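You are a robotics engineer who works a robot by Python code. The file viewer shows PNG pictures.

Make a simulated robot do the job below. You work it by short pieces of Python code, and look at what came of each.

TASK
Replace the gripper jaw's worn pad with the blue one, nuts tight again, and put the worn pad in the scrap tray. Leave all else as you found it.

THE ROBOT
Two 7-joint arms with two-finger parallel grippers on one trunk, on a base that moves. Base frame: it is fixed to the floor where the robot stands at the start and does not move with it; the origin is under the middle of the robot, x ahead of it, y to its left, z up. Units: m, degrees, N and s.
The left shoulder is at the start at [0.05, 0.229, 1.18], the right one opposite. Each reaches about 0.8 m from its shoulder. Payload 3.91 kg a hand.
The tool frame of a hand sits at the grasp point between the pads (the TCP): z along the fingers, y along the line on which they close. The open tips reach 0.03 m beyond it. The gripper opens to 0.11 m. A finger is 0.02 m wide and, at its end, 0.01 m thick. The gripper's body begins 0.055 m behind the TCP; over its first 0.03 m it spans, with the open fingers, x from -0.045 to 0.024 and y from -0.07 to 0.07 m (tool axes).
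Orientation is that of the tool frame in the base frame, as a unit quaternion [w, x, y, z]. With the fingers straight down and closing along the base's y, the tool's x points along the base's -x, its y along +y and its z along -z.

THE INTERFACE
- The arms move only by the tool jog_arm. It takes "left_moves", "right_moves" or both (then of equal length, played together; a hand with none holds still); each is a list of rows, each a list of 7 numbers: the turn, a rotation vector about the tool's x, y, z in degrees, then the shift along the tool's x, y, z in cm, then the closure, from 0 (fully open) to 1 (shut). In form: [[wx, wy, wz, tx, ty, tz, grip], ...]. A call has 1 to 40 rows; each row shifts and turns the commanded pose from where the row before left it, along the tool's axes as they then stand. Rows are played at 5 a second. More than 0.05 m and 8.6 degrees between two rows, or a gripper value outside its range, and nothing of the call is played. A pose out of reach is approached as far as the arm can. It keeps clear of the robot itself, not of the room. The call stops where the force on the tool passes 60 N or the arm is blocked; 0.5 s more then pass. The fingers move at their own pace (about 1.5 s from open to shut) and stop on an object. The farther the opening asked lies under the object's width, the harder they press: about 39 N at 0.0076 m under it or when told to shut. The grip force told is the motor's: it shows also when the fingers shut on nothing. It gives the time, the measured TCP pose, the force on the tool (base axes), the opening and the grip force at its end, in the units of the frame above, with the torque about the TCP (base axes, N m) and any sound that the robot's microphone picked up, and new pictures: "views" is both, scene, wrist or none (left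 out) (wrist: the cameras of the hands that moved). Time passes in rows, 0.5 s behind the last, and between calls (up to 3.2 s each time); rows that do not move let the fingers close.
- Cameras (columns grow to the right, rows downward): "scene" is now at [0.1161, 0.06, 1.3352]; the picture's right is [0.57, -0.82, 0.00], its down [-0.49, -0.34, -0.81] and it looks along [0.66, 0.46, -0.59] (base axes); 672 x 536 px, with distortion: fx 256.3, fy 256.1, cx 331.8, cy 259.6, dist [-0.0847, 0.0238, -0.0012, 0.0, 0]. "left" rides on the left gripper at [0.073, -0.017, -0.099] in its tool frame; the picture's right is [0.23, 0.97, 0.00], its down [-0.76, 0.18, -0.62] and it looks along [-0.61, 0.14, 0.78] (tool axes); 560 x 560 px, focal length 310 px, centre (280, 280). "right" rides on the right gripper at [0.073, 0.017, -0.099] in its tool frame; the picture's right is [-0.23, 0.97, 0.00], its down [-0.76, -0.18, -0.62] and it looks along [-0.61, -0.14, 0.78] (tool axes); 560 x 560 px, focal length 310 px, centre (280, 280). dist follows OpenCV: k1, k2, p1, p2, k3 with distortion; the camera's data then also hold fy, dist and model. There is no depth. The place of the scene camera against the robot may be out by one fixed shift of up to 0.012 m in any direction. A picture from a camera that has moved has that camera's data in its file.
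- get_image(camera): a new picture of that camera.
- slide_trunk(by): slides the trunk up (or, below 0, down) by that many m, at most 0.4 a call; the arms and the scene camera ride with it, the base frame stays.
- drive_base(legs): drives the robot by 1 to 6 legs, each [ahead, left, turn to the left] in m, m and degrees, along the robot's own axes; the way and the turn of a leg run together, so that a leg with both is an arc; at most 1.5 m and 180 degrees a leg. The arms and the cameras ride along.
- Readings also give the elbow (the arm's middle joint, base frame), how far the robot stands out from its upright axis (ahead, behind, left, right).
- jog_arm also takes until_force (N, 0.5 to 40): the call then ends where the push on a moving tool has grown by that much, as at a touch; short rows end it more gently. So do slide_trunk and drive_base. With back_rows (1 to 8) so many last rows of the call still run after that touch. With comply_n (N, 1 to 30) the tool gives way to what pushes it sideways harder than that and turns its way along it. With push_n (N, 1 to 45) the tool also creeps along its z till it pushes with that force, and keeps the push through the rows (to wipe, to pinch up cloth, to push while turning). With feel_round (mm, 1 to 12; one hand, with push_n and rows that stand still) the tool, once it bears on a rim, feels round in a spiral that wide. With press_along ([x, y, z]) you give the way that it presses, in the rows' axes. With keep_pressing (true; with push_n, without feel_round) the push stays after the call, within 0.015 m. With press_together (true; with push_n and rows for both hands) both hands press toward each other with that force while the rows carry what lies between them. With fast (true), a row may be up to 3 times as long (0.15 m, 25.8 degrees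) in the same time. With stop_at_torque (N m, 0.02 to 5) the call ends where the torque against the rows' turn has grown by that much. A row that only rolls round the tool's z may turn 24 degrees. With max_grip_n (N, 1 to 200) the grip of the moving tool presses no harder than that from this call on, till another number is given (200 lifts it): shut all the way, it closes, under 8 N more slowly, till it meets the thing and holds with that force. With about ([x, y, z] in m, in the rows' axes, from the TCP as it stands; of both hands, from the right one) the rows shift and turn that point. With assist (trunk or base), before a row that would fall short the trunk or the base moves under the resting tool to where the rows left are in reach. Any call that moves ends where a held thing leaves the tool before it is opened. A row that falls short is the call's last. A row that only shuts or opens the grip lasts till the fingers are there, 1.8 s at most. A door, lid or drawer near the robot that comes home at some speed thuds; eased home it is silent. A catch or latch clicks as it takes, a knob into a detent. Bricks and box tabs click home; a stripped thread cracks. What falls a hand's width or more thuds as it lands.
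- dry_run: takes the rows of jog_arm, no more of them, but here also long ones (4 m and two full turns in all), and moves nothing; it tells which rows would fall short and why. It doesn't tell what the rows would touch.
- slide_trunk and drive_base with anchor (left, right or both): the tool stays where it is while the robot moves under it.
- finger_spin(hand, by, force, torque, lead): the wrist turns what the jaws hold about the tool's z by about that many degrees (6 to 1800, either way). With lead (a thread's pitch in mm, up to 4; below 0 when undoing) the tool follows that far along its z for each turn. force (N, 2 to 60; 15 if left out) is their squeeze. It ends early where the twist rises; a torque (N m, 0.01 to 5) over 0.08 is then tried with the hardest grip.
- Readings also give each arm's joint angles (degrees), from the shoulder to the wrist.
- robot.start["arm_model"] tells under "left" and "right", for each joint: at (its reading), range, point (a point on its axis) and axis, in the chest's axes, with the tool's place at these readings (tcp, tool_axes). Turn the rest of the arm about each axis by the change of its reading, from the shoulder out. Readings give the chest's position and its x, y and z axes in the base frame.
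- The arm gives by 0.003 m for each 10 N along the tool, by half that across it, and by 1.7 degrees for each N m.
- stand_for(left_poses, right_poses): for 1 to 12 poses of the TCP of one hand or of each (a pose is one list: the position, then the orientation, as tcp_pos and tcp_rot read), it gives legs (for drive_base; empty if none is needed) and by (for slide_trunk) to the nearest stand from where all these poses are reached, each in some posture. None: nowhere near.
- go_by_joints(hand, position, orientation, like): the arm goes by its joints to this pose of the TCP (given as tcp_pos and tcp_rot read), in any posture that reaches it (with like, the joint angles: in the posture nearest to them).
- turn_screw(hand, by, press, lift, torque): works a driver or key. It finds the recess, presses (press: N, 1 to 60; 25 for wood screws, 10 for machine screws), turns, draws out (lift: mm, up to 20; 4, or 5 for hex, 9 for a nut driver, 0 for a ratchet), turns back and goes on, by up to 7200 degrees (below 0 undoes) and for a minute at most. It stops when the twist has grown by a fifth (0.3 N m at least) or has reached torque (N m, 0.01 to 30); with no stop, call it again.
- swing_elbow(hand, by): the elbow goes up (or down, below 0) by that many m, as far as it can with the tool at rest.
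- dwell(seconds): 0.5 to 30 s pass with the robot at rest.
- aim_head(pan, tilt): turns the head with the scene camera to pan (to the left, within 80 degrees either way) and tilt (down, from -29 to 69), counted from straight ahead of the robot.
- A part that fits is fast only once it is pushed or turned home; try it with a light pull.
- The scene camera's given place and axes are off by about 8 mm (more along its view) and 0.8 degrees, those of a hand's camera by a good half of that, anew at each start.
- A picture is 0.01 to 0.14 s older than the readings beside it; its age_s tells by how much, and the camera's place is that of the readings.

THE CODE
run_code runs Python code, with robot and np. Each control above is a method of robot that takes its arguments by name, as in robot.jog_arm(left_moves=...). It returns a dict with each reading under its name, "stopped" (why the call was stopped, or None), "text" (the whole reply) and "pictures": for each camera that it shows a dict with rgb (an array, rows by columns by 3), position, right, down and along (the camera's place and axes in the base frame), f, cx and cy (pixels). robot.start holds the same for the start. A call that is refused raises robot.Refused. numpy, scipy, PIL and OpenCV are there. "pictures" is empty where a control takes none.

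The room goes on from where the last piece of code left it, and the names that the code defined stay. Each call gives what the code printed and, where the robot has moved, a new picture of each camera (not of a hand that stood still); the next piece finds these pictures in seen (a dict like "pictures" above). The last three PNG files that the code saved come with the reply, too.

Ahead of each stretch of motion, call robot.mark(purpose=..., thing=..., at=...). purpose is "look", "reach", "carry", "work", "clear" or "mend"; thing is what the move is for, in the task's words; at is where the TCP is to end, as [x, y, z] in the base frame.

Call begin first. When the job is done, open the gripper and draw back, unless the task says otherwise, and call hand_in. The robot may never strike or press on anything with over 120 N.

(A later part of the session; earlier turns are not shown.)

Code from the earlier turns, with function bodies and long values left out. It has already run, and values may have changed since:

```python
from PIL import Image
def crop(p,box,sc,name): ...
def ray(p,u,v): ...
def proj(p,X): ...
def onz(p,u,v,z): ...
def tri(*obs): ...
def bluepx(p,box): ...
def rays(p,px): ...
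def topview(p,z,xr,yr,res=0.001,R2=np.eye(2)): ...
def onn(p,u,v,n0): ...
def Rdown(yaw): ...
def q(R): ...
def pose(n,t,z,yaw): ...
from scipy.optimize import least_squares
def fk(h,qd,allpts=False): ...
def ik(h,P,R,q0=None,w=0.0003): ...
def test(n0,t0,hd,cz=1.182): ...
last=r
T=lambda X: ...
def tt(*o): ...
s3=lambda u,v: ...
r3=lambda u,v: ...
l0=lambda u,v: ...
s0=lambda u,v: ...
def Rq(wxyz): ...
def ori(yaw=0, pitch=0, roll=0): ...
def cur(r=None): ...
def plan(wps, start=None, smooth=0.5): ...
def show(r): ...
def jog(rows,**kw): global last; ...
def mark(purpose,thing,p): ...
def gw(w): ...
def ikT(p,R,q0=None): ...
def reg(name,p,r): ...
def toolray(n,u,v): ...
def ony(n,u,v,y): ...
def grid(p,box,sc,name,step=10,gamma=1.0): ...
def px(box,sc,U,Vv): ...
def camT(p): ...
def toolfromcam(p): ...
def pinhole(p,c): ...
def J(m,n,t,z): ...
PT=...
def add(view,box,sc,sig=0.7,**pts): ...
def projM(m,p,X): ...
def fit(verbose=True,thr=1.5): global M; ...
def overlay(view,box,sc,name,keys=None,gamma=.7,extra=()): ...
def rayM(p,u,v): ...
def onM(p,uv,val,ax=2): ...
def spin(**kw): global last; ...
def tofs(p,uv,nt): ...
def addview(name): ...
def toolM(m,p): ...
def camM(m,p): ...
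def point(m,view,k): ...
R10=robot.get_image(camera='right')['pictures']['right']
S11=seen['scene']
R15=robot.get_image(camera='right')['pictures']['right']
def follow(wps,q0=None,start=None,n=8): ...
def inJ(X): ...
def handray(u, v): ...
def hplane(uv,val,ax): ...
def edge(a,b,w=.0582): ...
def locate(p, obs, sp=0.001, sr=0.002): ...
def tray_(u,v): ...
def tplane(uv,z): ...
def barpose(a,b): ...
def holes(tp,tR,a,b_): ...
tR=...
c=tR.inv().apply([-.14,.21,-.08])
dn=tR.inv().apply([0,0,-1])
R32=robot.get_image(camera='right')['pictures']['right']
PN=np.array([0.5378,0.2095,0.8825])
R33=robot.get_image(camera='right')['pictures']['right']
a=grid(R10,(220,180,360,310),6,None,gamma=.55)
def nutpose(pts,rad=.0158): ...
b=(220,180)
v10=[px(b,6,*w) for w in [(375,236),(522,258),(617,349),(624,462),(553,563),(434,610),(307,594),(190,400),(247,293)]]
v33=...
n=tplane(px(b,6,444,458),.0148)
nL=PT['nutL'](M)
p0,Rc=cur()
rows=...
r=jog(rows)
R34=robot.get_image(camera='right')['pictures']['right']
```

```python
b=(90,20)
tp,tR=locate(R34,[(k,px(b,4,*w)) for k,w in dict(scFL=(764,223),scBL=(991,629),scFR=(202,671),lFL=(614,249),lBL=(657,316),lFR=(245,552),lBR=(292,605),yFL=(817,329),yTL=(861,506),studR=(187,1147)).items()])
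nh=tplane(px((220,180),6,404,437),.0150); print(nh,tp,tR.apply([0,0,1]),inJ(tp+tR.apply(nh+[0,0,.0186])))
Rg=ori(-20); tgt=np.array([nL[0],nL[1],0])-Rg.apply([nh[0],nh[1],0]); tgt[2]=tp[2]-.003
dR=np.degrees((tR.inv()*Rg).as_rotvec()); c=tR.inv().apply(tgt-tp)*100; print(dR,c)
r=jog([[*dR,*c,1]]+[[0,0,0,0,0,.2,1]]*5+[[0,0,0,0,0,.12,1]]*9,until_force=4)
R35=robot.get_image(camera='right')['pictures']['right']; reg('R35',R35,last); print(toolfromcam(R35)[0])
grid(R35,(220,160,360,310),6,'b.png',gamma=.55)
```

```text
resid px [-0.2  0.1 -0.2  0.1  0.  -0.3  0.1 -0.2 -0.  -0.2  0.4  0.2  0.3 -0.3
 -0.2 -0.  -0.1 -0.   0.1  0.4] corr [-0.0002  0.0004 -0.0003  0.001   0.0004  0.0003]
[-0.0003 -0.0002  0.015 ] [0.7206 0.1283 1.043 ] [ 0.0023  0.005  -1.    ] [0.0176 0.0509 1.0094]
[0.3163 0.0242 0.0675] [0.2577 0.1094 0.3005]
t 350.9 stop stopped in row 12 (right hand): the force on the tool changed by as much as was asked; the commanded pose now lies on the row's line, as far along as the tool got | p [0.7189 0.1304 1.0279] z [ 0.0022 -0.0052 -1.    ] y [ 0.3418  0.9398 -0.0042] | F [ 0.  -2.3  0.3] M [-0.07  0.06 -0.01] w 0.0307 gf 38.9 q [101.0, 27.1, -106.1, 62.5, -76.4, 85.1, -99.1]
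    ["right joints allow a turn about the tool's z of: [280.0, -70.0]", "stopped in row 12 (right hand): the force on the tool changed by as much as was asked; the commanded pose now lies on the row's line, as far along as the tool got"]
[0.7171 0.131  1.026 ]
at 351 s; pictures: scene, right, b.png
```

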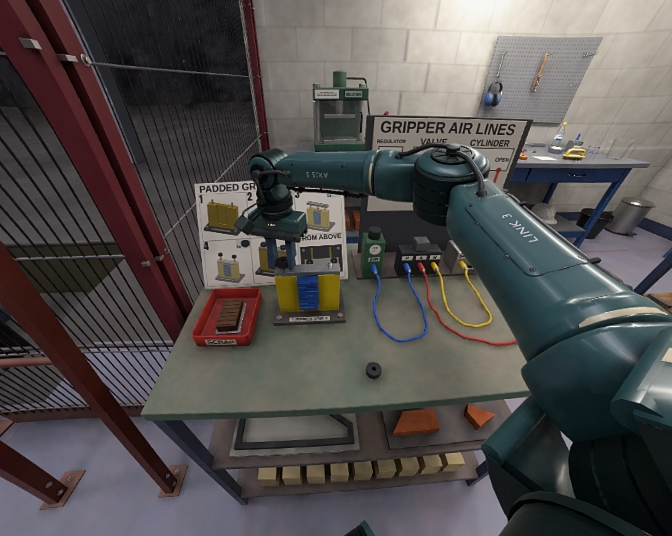

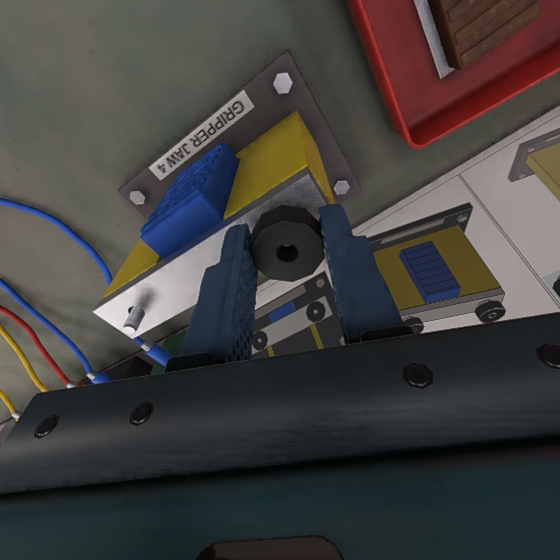

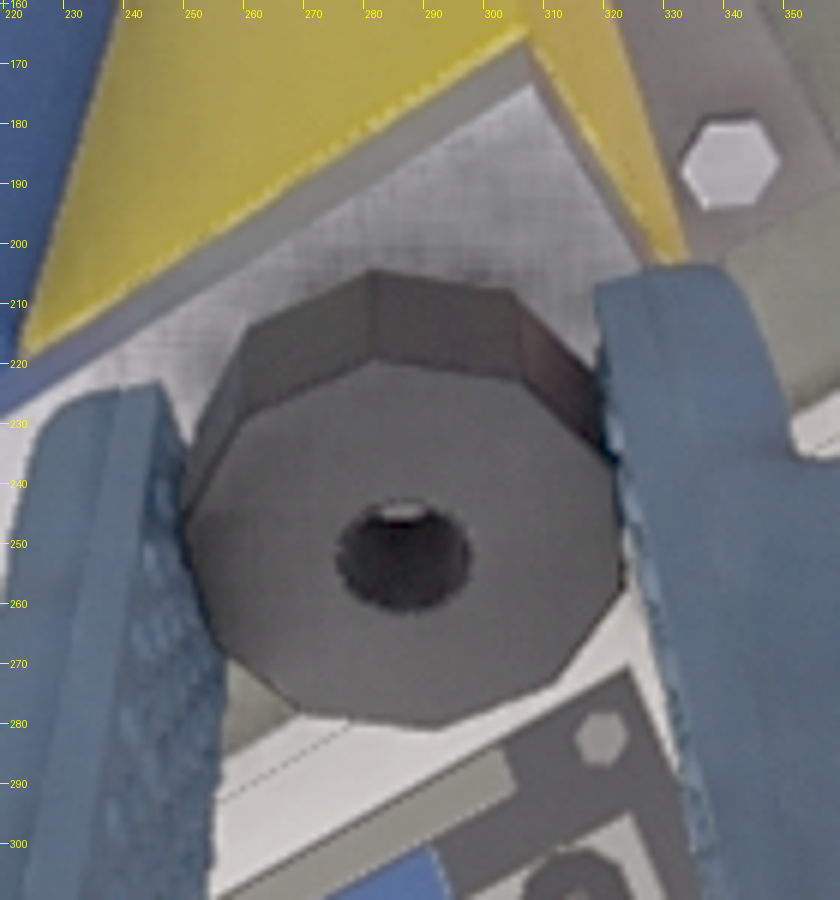

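```python
mark("work","left nut",(nL[0],nL[1],1.0215))
r=spin(by=1800,force=15,torque=0.3,lead=1.25)
R36=robot.get_image(camera='right')['pictures']['right']; reg('R36',R36,last); print(toolfromcam(R36)[0])
grid(R36,(220,160,360,310),6,'b.png',gamma=.55)
```

```text
t 413.2 stop None | p [0.7176 0.1316 1.024 ] z [ 0.0009 -0.0018 -1.    ] y [-0.984   0.1781 -0.0012] | F [1.1 0.  0. ] M [0.01 0.02 0.  ] w 0.0482 gf 0.1 q [89.6, 28.3, -84.5, 62.8, -92.7, 94.6, 162.0]
    ['fingers rolled: 1160.0', 'strokes: 7']
{'stopped': None, 'clock': 413.2, 'trunk travel left (down, up)': [-0.411, 0.092], 'robot x, y, heading': [0.0694, 0.0795, 52.1], 'stands out': [0.649, 0.295, 0.589, 0.423], 'head pan, tilt': [-30.1, 35.9], 'fingers rolled': 1160.0, 'strokes': 7}
[0.7171 0.1304 1.0232]
at 413 s; pictures: scene, right, b.png
```

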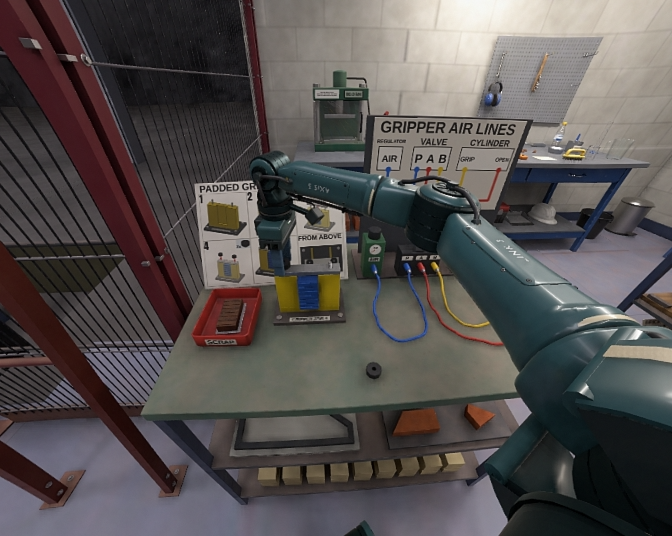

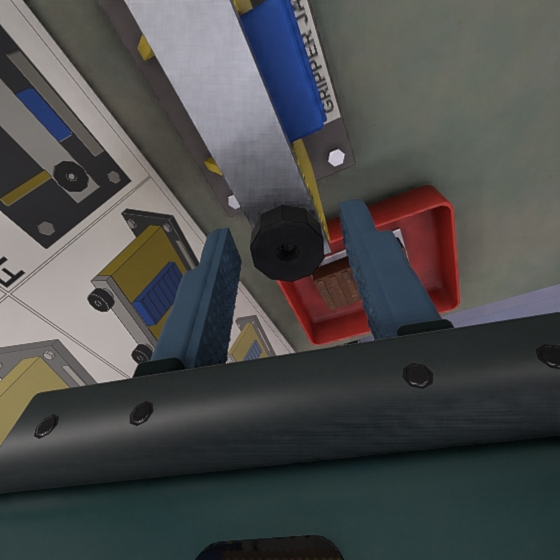

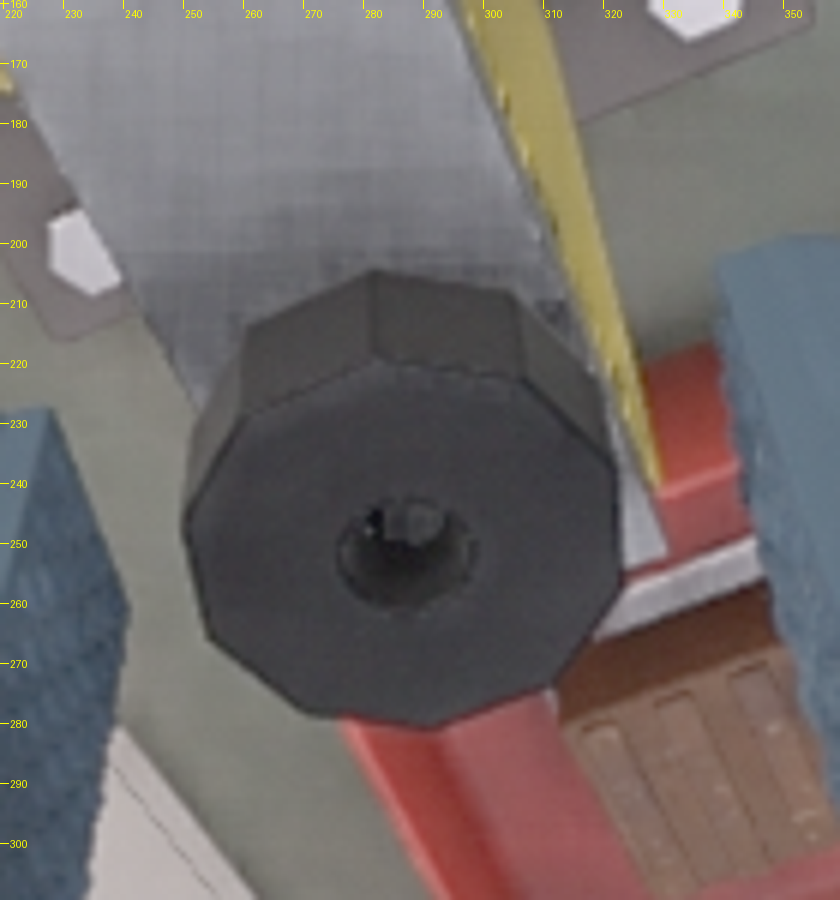

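```python
r=spin(by=900,force=15,torque=0.3,lead=1.25)
R37=robot.get_image(camera='right')['pictures']['right']; reg('R37',R37,last); print(toolfromcam(R37)[0])
grid(R37,(220,160,360,310),6,'b.png',gamma=.55)
```

```text
t 448.4 stop the twist at the wrist rose to the torque asked for | p [0.7176 0.1311 1.0235] z [-0.0028  0.0035 -1.    ] y [-0.4393 -0.8983 -0.002 ] | F [-0.4  0.3 -0.4] M [ 0.   -0.02  0.01] w 0.0482 gf 0.0 q [88.1, 28.2, -81.6, 62.9, -94.9, 95.9, 87.8]
    ['fingers rolled: 313.0', 'strokes: 4', 'stopped: the twist at the wrist rose to the torque asked for']
{'stopped': 'the twist at the wrist rose to the torque asked for', 'clock': 448.4, 'trunk travel left (down, up)': [-0.41, 0.093], 'robot x, y, heading': [0.0694, 0.0795, 52.1], 'stands out': [0.65, 0.295, 0.589, 0.424], 'head pan, tilt': [-30.1, 35.9], 'fingers rolled': 313.0, 'strokes': 4}
[0.718  0.1304 1.0239]
at 448 s; pictures: scene, right, b.png
```

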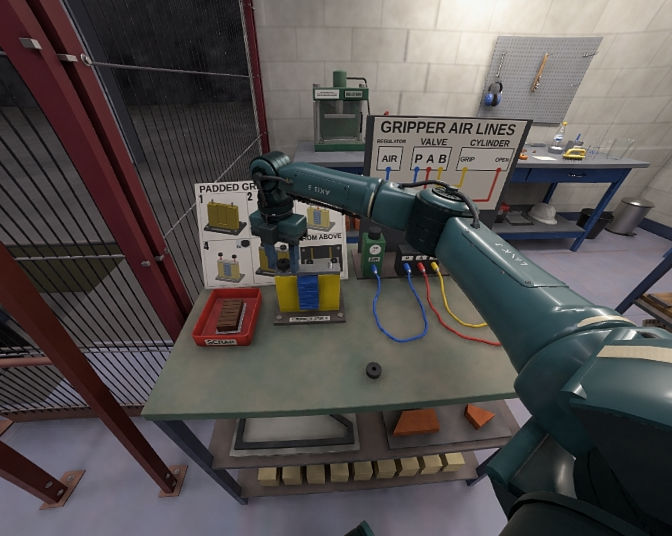

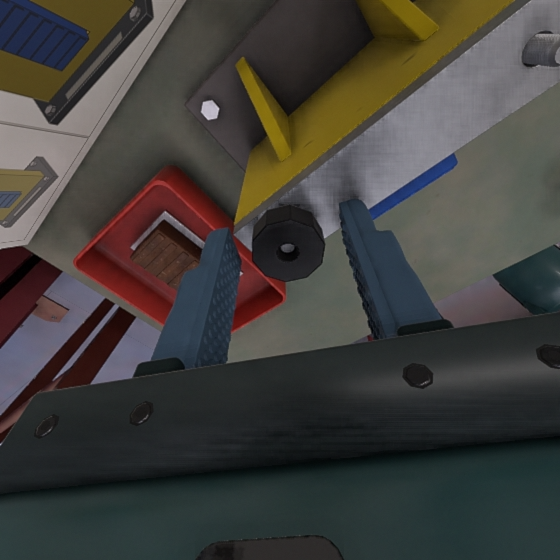

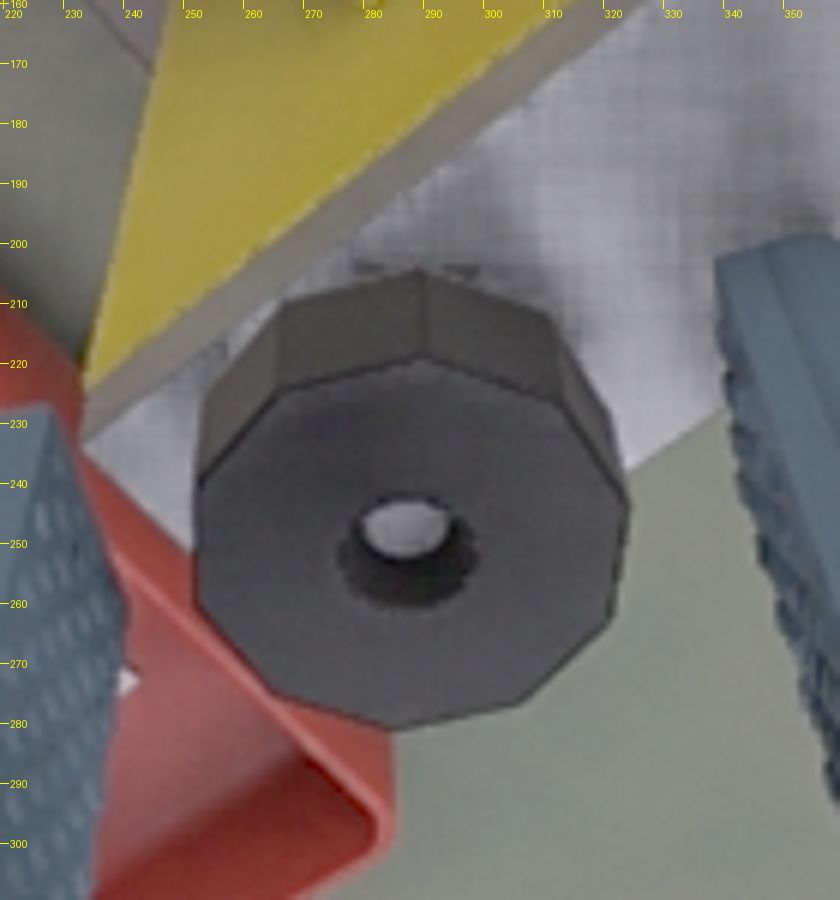

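```python
overlay('R37',(170,0,560,300),3,'a.png',keys=['studR','studL','yTBL','barBL','scBL','baseBL','holeR','nutL','padR','padL'],gamma=.6)
```

```text
at 448 s; pictures: a.png
```

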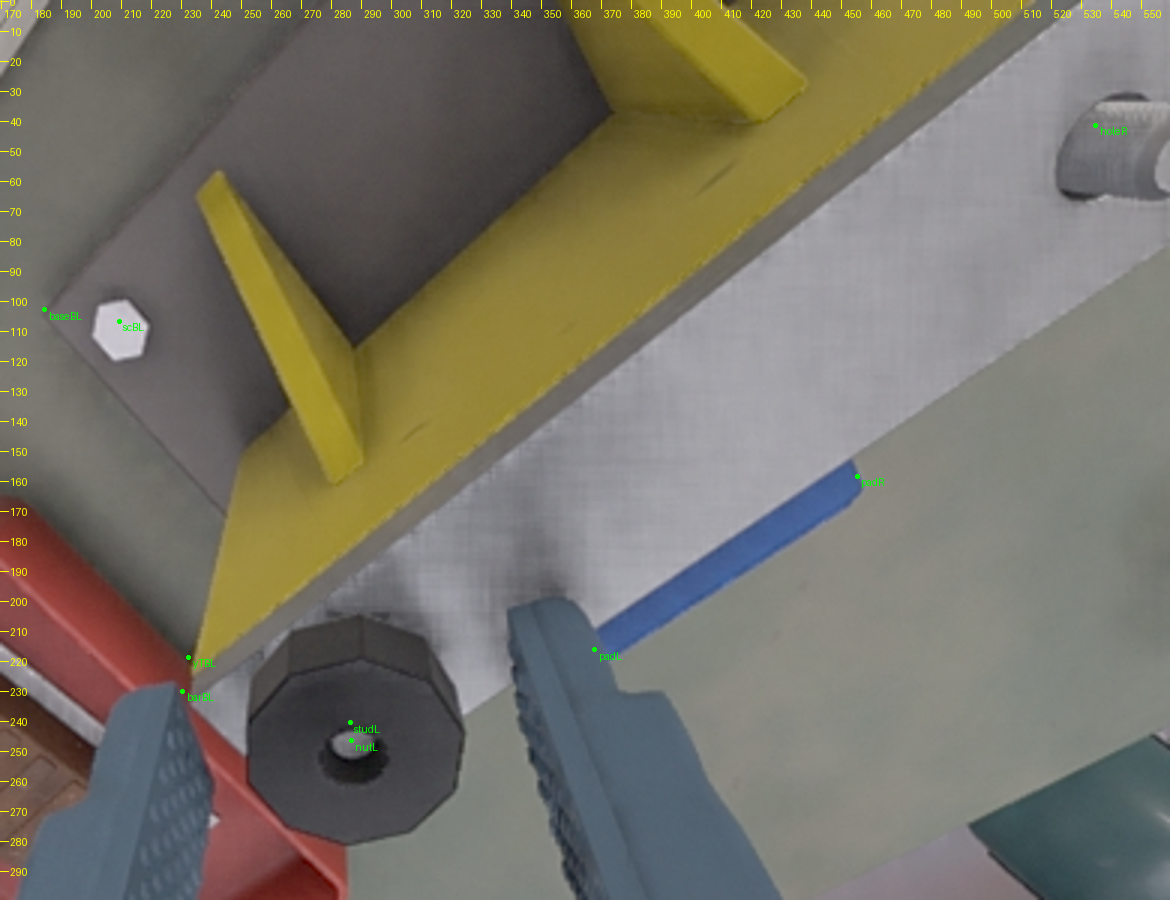

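```python
b=(170,0); b2=(220,160)
tp,tR=locate(R37,[(k,px(b,3,*w)) for k,w in dict(scBL=(120,329),baseBL=(45,316),holeR=(1106,146)).items()]+[('yTBL',px(b2,6,82,397)),('studL',px(b2,6,405,526))],sp=.0015)
o,d=tray_(*px(b2,6,407,552)); o=tp+tR.apply(o); d=tR.apply(d); s=((nL[:2]-o[:2])@d[:2])/(d[:2]@d[:2]); print(o+s*d,nL)
vs=[(423,357),(558,400),(629,506),(612,622),(521,703),(393,731),(269,693),(194,601),(199,484),(283,391)]
c=o+s*d; ang=[]
for w in vs:
    oo,dd=tray_(*px(b2,6,*w)); oo=tp+tR.apply(oo); dd=tR.apply(dd); X=oo+dd*(c[2]-oo[2])/dd[2]; ang.append(np.arctan2(*(X-c)[[1,0]]))
print(np.degrees(np.angle(np.mean(np.exp(10j*np.array(ang)))))/10, tp, tR.apply([0,1,0]))
```

```text
resid px [-0.2  0.5 -0.   0.9  0.2  0.1 -0.4 -1.3  0.2  0. ] corr [ 0.0016 -0.0009 -0.0026  0.0015  0.0015  0.0004]
[0.7188 0.1299 1.0049] [0.7187 0.1299 1.0064]
-6.880081305982637 [0.7195 0.1295 1.0213] [-0.4383 -0.8988  0.0009]
at 448 s; pictures: none, as the robot has not moved
```

```python
mark("work","left nut",(nL[0],nL[1],1.0215))
cc=tR.inv().apply([nL[0]-tp[0],nL[1]-tp[1],0])*100
r=jog([[0,0,-6.3,*(cc/3),gw(.044)]]*3+[[0,0,0,0,0,0,1],[0,0,0,0,0,0,1]])
r=jog([[0,0,1.5,0,0,0,1]]*16,stop_at_torque=0.45)
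R38=robot.get_image(camera='right')['pictures']['right']; reg('R38',R38,last); print(toolfromcam(R38)[0])
grid(R38,(220,160,360,310),6,'b.png',gamma=.55)
```

```text
t 450.1 stop None | p [0.7173 0.1313 1.0237] z [-0.0025 -0.0014 -1.    ] y [-0.1233 -0.9924  0.0017] | F [-0.2 -2.  -0.8] M [-0.22  0.01 -0.04] w 0.0306 gf 38.8 q [88.3, 28.1, -81.9, 63.0, -94.6, 96.0, 69.0]
    ["right joints allow a turn about the tool's z of: [100.0, -240.0]"]
t 454.7 stop stopped in row 15 (right hand): the torque grew by the amount asked; the commanded pose is now the measured one | p [0.7175 0.1317 1.0235] z [-0.0045  0.0045 -1.    ] y [-0.4749 -0.88   -0.0018] | F [-0.6 -1.  -0.3] M [ 0.15  0.2  -0.14] w 0.0294 gf 38.6 q [88.0, 28.2, -81.2, 63.1, -94.9, 96.1, 90.3]
    ["right joints allow a turn about the tool's z of: [80.0, -260.0]", 'stopped in row 15 (right hand): the torque grew by the amount asked; the commanded pose is now the measured one']
[0.7179 0.1316 1.0237]
at 455 s; pictures: scene, right, b.png
```

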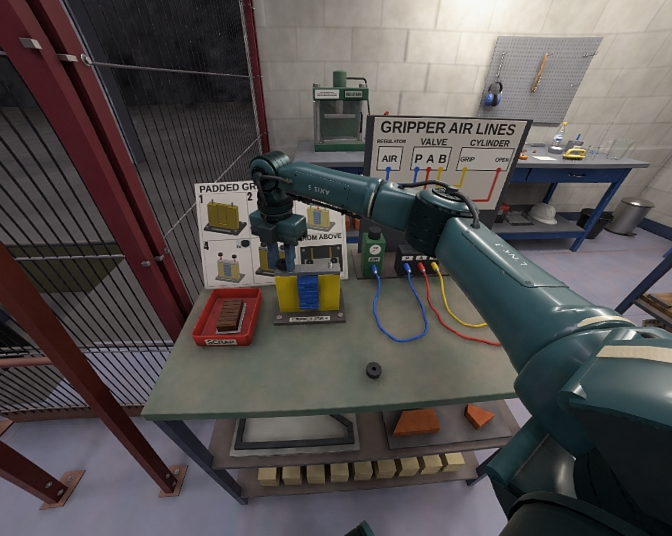

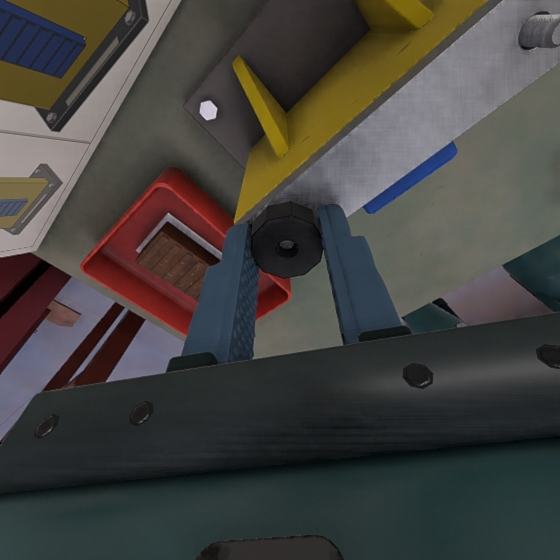

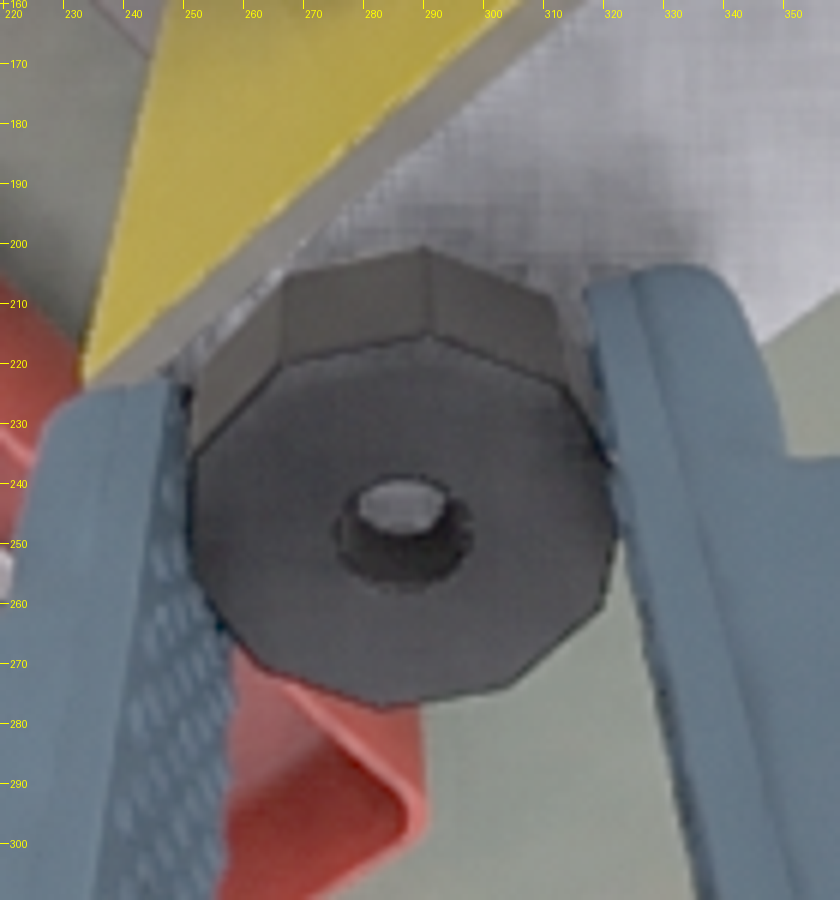

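```python
p0,Rc=cur()
mark("clear","left nut",p0+[0,0,.04])
r=jog([[0,0,0,0,0,0,gw(.05)]])
PN=np.array([0.5292,-0.0547,0.8815])
mark("reach","right nut",PN)
rows=plan([(p0+[0,0,.035],Rc,gw(.05),.1),((.62,.03,1.05),ori(-155),gw(.05),.17,42),(PN+[0,0,.045],ori(-112),gw(.05),.17,42),(PN,ori(-112),gw(.05),.06)])
print(len(rows),robot.dry_run(right_moves=rows)['text'])
r=jog(rows)
R39=robot.get_image(camera='right')['pictures']['right']; reg('R39',R39,last); print(toolfromcam(R39)[0])
grid(R39,(220,180,360,310),6,'a.png',gamma=.55)
```

```text
t 455.5 stop None | p [0.7175 0.1316 1.0234] z [-0.0036  0.0018 -1.    ] y [-0.4678 -0.8838  0.0001] | F [-0.3 -0.4  0.1] M [-0.02  0.02 -0.01] w 0.0505 gf 0.0 q [88.0, 28.2, -81.2, 63.0, -94.9, 96.1, 89.8]
    ["right joints allow a turn about the tool's z of: [80.0, -260.0]"]
20 every row is in reach
t 459.9 stop None | p [ 0.5285 -0.0544  0.881 ] z [ 0.0026 -0.0011 -1.    ] y [ 0.9258 -0.378   0.0028] | F [ 0.2 -0.1 -0.2] M [-0.03  0.03 -0.01] w 0.0505 gf 0.0 q [66.3, 70.9, -89.3, 125.5, -109.5, 77.2, 16.4]
    ["right joints allow a turn about the tool's z of: [150.0, -190.0]"]
[ 0.5283 -0.0551  0.881 ]
at 460 s; pictures: scene, right, a.png
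```

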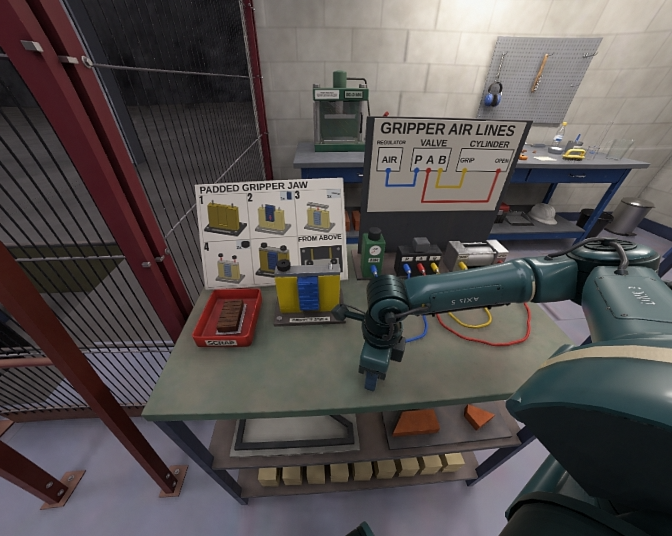

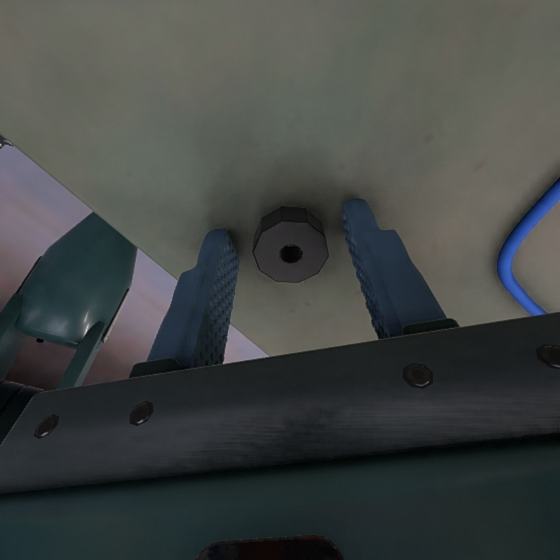

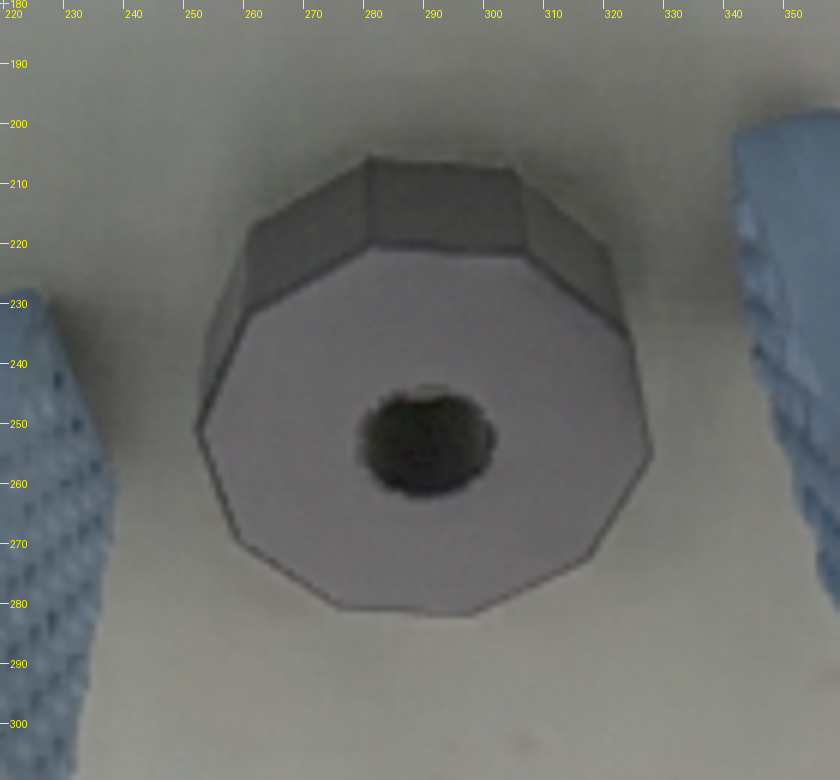

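```python
n=tplane(px((220,180),6,427,442),.0140); print(n)
r=jog([[0,0,-2,n[0]*100,n[1]*100,0,gw(.04)],[0,0,0,0,0,0,1],[0,0,0,0,0,0,1]])
assert 0.028<r['right_grip_width']<0.034
nR=PT['nutR'](M)
mark("carry","right nut",(nR[0],nR[1],1.026))
p0,Rc=cur(); Rg=ori(-110)
rows=plan([(p0+[0,0,.06],Rc,1,.12),((.63,-.015,1.06),Rg,1,.16),((nR[0]-.008,nR[1],1.06),Rg,1,.13),((nR[0],nR[1],1.042),Rg,1,.05)])
print(len(rows),robot.dry_run(right_moves=rows)['text'])
r=jog(rows)
R40=robot.get_image(camera='right')['pictures']['right']; reg('R40',R40,last); print(toolfromcam(R40)[0])
overlay('R40',(90,0,420,320),4,'a.png',keys=['studR','yTR','yTBR','scBR','scFL','scFR','scBL','lBL','lFL','lBR','lFR','baseFR','yFR'],gamma=.6)
grid(R40,(220,180,360,310),6,'b.png',gamma=.55)
```

```text
[-0.0004  0.0013  0.014 ]
t 460.7 stop None | p [ 0.5296 -0.0554  0.8804] z [ 0.0008 -0.0018 -1.    ] y [ 0.9386 -0.345   0.0014] | F [0.2 0.1 0.1] M [0.02 0.02 0.01] w 0.0309 gf 38.8 q [66.3, 71.1, -89.3, 125.4, -109.4, 77.1, 14.1]
    ["right joints allow a turn about the tool's z of: [160.0, -180.0]"]
16 every row is in reach
t 464.2 stop None | p [0.7193 0.0245 1.0418] z [-0.0045  0.0003 -1.    ] y [ 0.9376 -0.3476 -0.0043] | F [ 0.1 -0.4  0.5] M [0.03 0.02 0.  ] w 0.0309 gf 39.2 q [88.4, 46.0, -79.1, 77.7, -93.1, 99.3, -11.0]
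    ["right joints allow a turn about the tool's z of: [180.0, -160.0]"]
[0.7197 0.0259 1.0419]
at 464 s; pictures: scene, right, a.png, b.png
```

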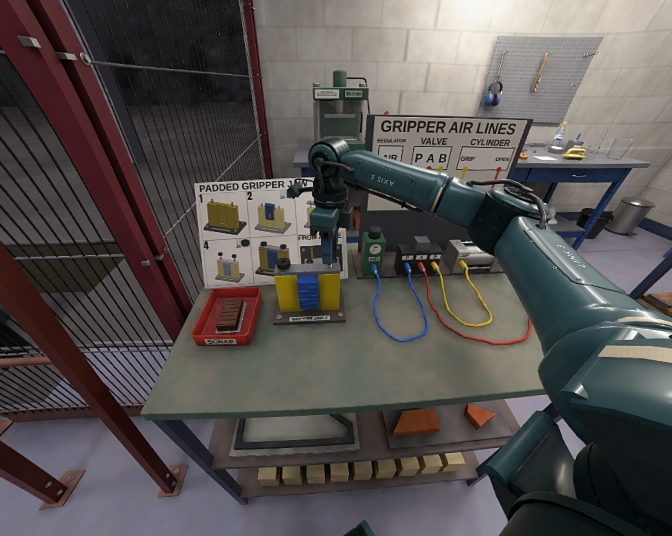

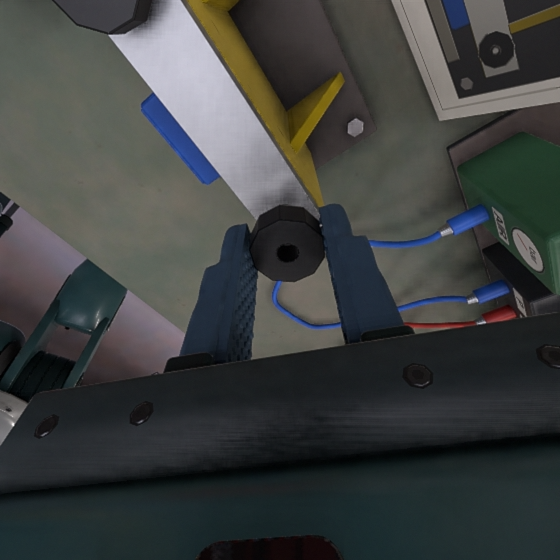

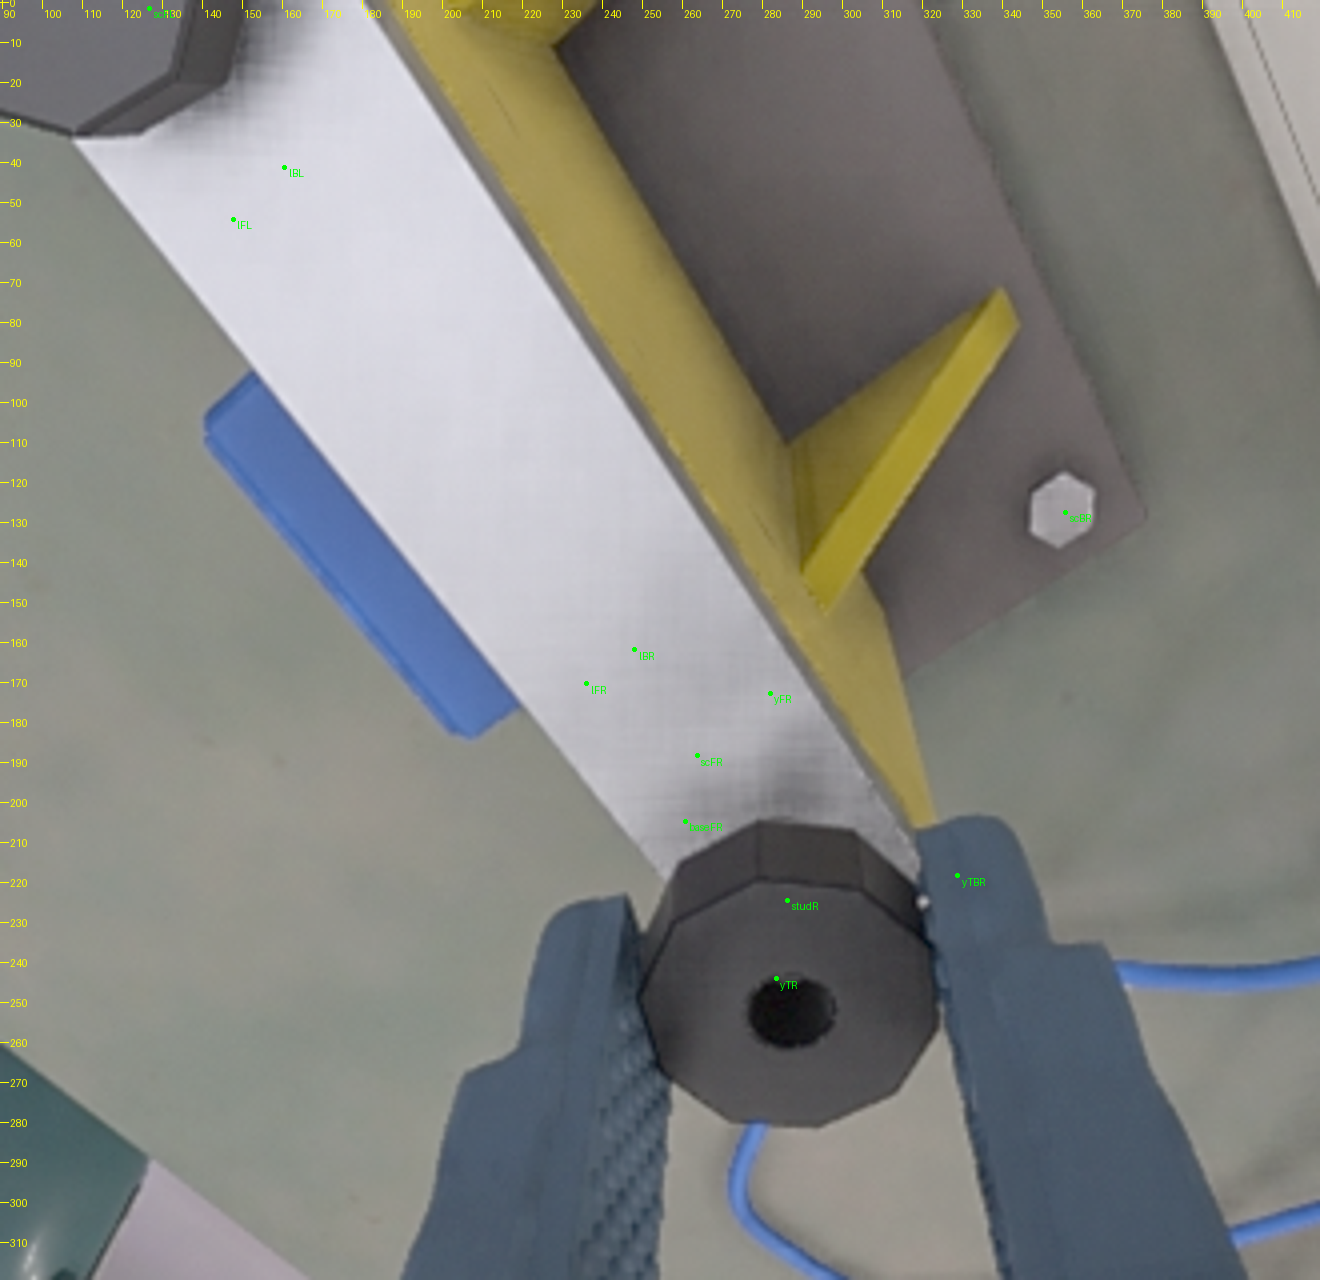

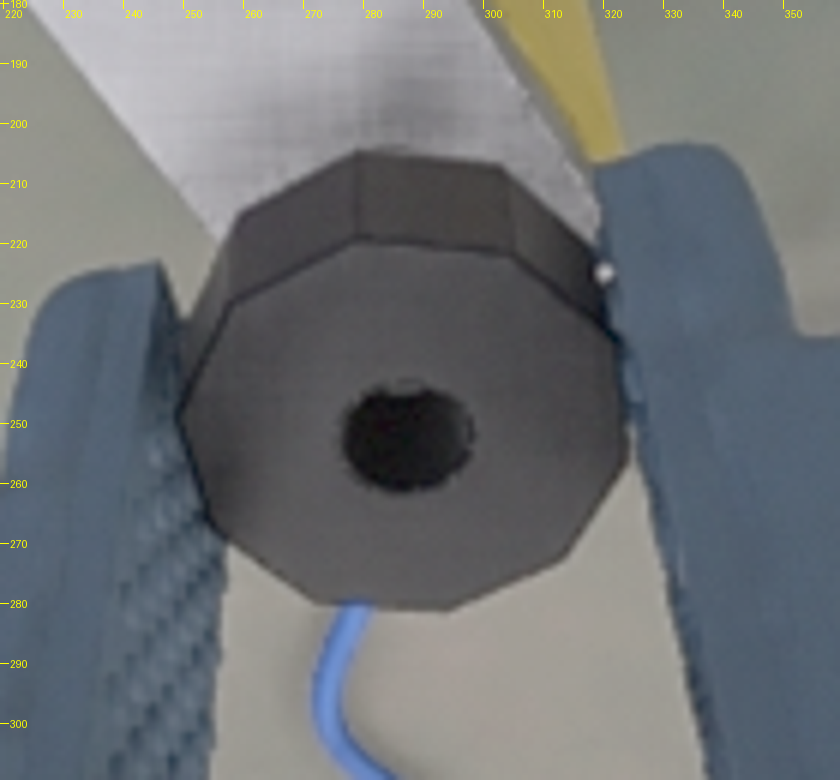

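```python
PT['baseBR']=lambda m:J(m,m['bb'],-m['bw'],m['zb'])
b=(90,0)
tp,tR=locate(R40,[(k,px(b,4,*w)) for k,w in dict(scBR=(1062,510),baseBR=(1148,517)).items()],sp=.0007)
print([inJ(onM(R40,px(b,4,*w),M['zbar'])) for w in [(75,141),(665,880),(370,0),(905,830)]],[inJ(onM(R40,px(b,4,*w),M['pz'])) for w in [(204,417),(470,740)]])
nh=tplane(px((220,180),6,406,437),.0140); print(nh,tp,cur()[0],tR.apply([0,0,1]),inJ(tp+tR.apply(nh+[0,0,.0186])))
tpm=(2*tp+cur()[0])/3
tgt=np.array([nR[0],nR[1],0])-Rg.apply([nh[0],nh[1],0]); tgt[2]=tpm[2]-.003
dR=np.degrees((tR.inv()*Rg).as_rotvec())*.7; c=tR.inv().apply(tgt-tpm)*100; print(dR,c)
r=jog([[*dR,*c,1]]+[[0,0,0,0,0,.2,1]]*5+[[0,0,0,0,0,.12,1]]*9,until_force=4)
R41=robot.get_image(camera='right')['pictures']['right']; reg('R41',R41,last); print(toolfromcam(R41)[0])
grid(R41,(220,160,360,310),6,'b.png',gamma=.55)
```

```text
resid px [ 0.6 -0.6 -0.5  0.9] corr [-0.0001 -0.0007  0.0002 -0.001   0.0001 -0.0006]
[array([0.0001, 0.0433, 0.9878]), array([-0.0001, -0.0477,  0.9878]), array([0.0296, 0.0352, 0.9878]), array([ 0.0294, -0.0591,  0.9878])] [array([-0.0146,  0.023 ,  0.9715]), array([-0.0153, -0.0227,  0.9715])]
[0.0003 0.     0.014 ] [0.7196 0.0252 1.0421] [0.7193 0.0245 1.0418] [-0.003   0.0008 -1.    ] [ 0.0162 -0.0517  1.0095]
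[-0.1242  0.0101 -0.1029] [-0.0893 -0.0343  0.3001]
t 466.8 stop stopped in row 11 (right hand): the force on the tool changed by as much as was asked; the commanded pose now lies on the row's line, as far along as the tool got | p [0.7186 0.0228 1.0255] z [-0.0026  0.0011 -1.    ] y [ 0.9424 -0.3343 -0.0028] | F [-0.9  2.2  0.4] M [0.03 0.04 0.06] w 0.0309 gf 38.8 q [86.6, 46.5, -79.5, 78.5, -93.7, 97.5, -11.4]
    ["right joints allow a turn about the tool's z of: [180.0, -160.0]", "stopped in row 11 (right hand): the force on the tool changed by as much as was asked; the commanded pose now lies on the row's line, as far along as the tool got"]
[0.7176 0.0229 1.026 ]
at 467 s; pictures: scene, right, b.png
```

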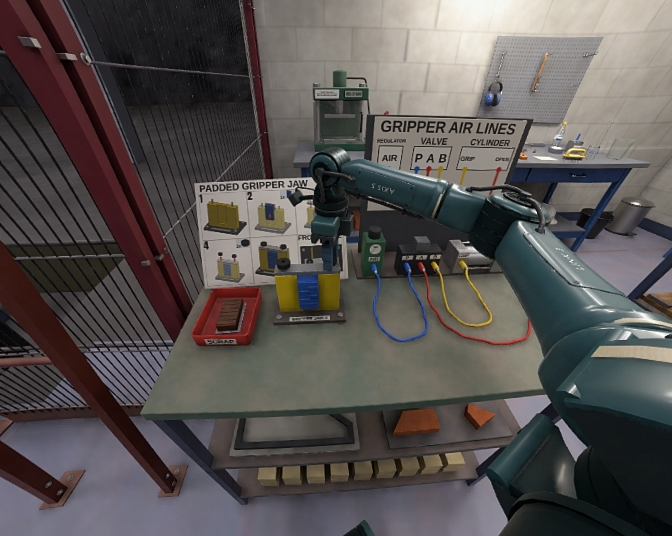

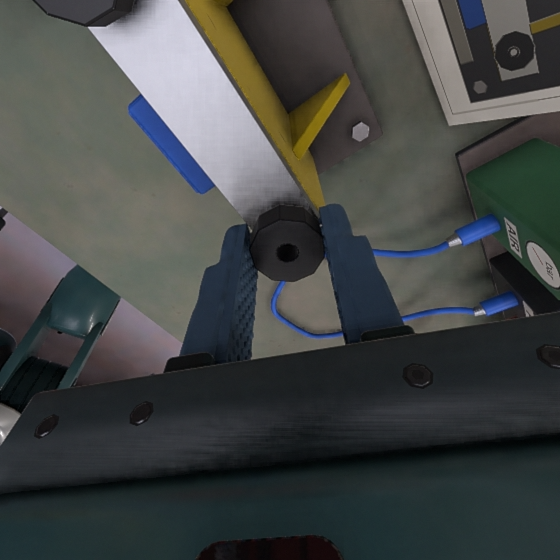

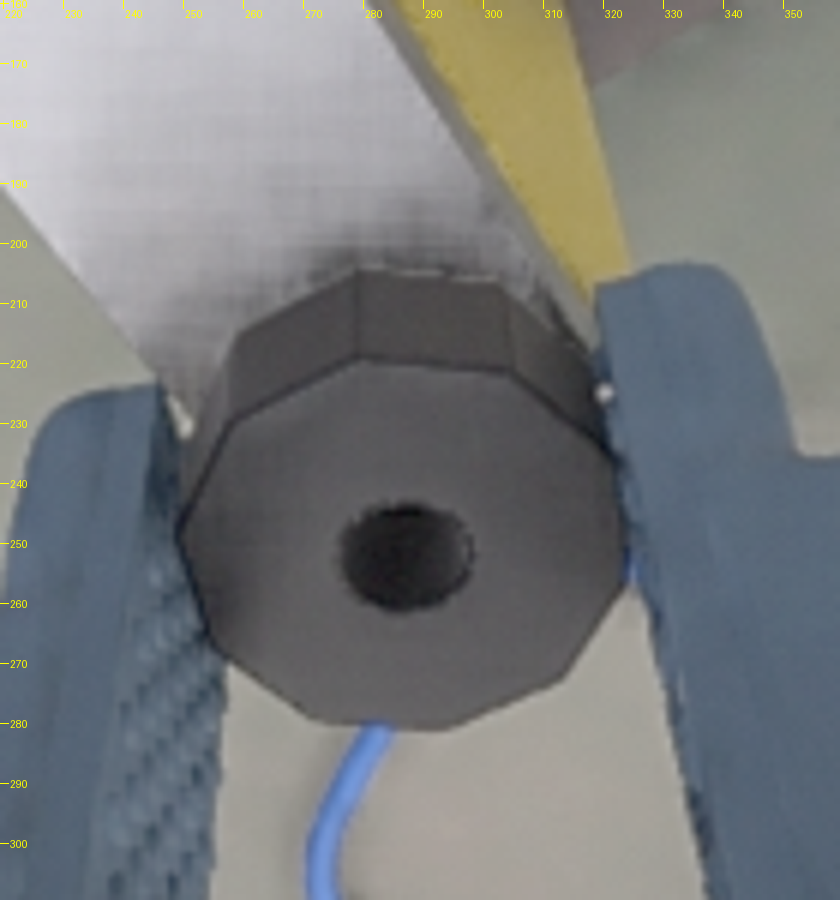

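```python
mark("work","right nut",(nR[0],nR[1],1.0205))
c=cur()[1].inv().apply([.04,.12,0]); r=jog([[0,0,0,*c,1]])
for i in range(2):
    r=spin(by=1800 if i==0 else 900,force=15,torque=0.45,lead=1.25)
    if r['stopped']: break
R42=robot.get_image(camera='right')['pictures']['right']; reg('R42',R42,last); print(toolfromcam(R42)[0])
grid(R42,(220,160,360,310),6,'b.png',gamma=.55)
```

```text
t 467.2 stop None | p [0.7187 0.0229 1.0255] z [-0.0018 -0.0008 -1.    ] y [ 0.9425 -0.3343 -0.0015] | F [-1.1 -1.9 -2.1] M [ 0.12 -0.01  0.02] w 0.0309 gf 39.0 q [86.6, 46.4, -79.5, 78.5, -93.8, 97.5, -11.3]
    ["right joints allow a turn about the tool's z of: [180.0, -160.0]"]
t 527.5 stop None | p [0.7196 0.0251 1.0218] z [ 0.0015 -0.0061 -1.    ] y [-1.      0.0081 -0.0016] | F [-0.5 -0.3 -0.3] M [-0.03  0.03  0.03] w 0.0482 gf 0.1 q [75.0, 43.4, -61.0, 78.6, -105.1, 105.8, 148.3]
    ['fingers rolled: 1060.0', 'strokes: 7']
{'stopped': None, 'clock': 527.5, 'trunk travel left (down, up)': [-0.409, 0.094], 'robot x, y, heading': [0.0694, 0.0795, 52.1], 'stands out': [0.603, 0.295, 0.588, 0.501], 'head pan, tilt': [-30.1, 35.9], 'fingers rolled': 1060.0, 'strokes': 7}
t 580.5 stop the twist at the wrist rose to the torque asked for | p [0.7212 0.0234 1.0202] z [ 0.  0. -1.] y [-0.8125 -0.5829  0.    ] | F [0.9 0.1 0. ] M [ 0.    0.03 -0.01] w 0.0486 gf 0.0 q [74.9, 43.7, -61.2, 78.5, -104.8, 105.2, 111.8]
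    ['fingers rolled: 500.0', 'strokes: 6', 'stopped: the twist at the wrist rose to the torque asked for']
{'stopped': 'the twist at the wrist rose to the torque asked for', 'clock': 580.5, 'trunk travel left (down, up)': [-0.409, 0.094], 'robot x, y, heading': [0.0694, 0.0795, 52.1], 'stands out': [0.601, 0.295, 0.588, 0.502], 'head pan, tilt': [-30.1, 35.9], 'fingers rolled': 500.0, 'strokes': 6}
[0.7205 0.023  1.0204]
at 581 s; pictures: scene, right, b.png
```

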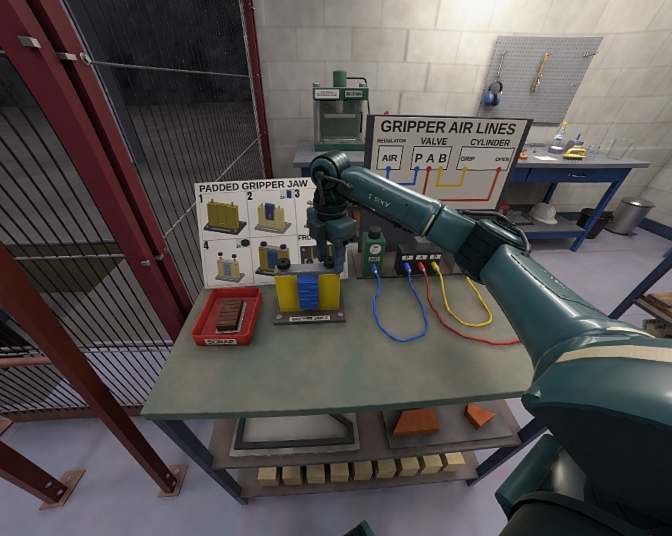

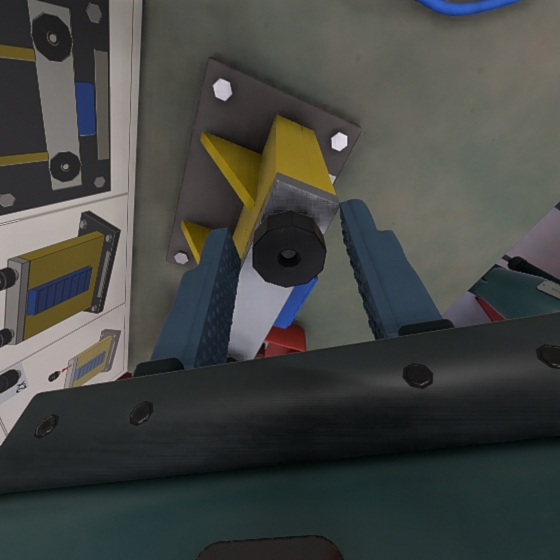

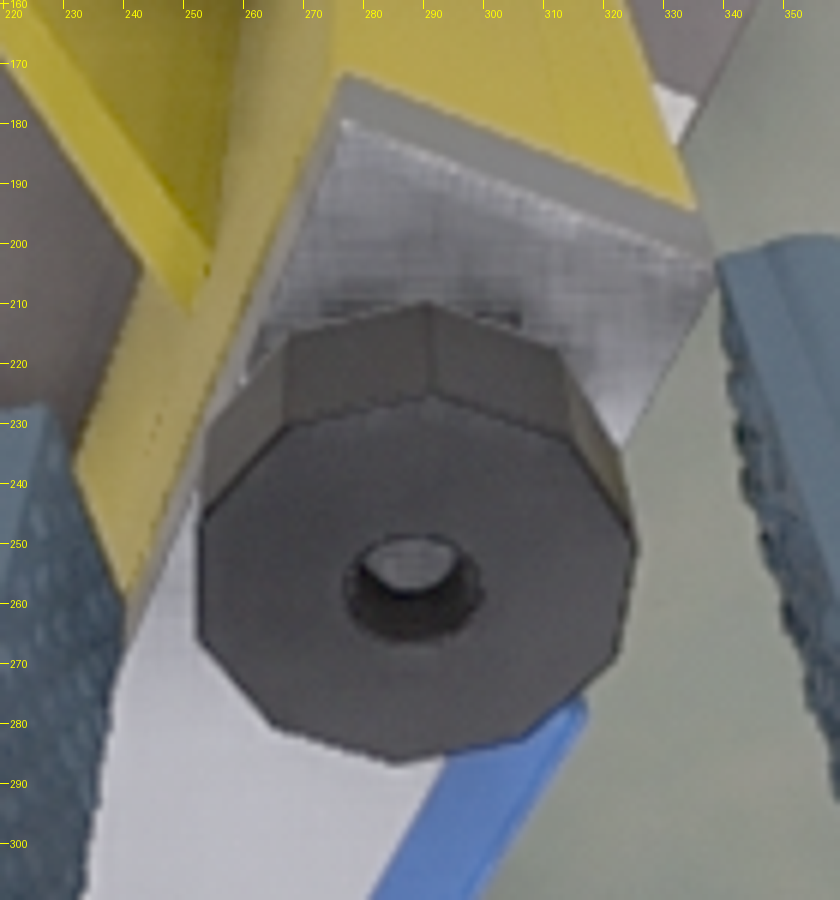

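```python
b2=(220,160)
tp,tR=locate(R42,[('scBR',(222.5,89.5)),('scFR',(339.5,141.5)),('scBL',(181.5,258)),('yTBR',px(b2,6,345,70)),('yTR',px(b2,6,697,210))],sp=.0015)
o,d=tray_(*px(b2,6,413,588)); o=tp+tR.apply(o); d=tR.apply(d); s=((nR[:2]-o[:2])@d[:2])/(d[:2]@d[:2]); print(o+s*d,nR)
p0,Rc=cur(); E=np.array([.55,-.10,1.11])
mark("clear","right nut",E)
rows=plan([(p0+[0,0,.045],Rc,gw(.07),.1),(E,ori(-170),0,.16)])
print(len(rows),robot.dry_run(right_moves=rows)['text'])
r=jog(rows)
S=robot.get_image(camera='scene')['pictures']['scene']
grid(S,(180,235,360,355),6,'a.png',gamma=.75)
Image.fromarray(np.hstack([S11['rgb'][200:420,170:560],S['rgb'][200:420,170:560]])).resize((1560,440),Image.BICUBIC).save('b.png')
```

```text
resid px [ 0.6  0.1 -0.1 -0.1  0.3 -0.4 -1.5 -0.4  1.1  0.6] corr [ 0.0003 -0.0003  0.0009 -0.0012  0.0017  0.0001]
[0.7195 0.0248 1.007 ] [0.719  0.0246 1.0064]
14 every row is in reach
t 583.7 stop None | p [ 0.5471 -0.0971  1.1073] z [ 0.0042  0.0015 -1.    ] y [ 0.1737 -0.9848 -0.0007] | F [ 0.3 -0.5  0.2] M [0.05 0.03 0.04] w 0.1091 gf 0.1 q [86.9, 78.1, -63.6, 124.8, -76.9, 109.2, 66.3]
    ["right joints allow a turn about the tool's z of: [100.0, -240.0]"]
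at 584 s; pictures: scene, right, a.png, b.png
```

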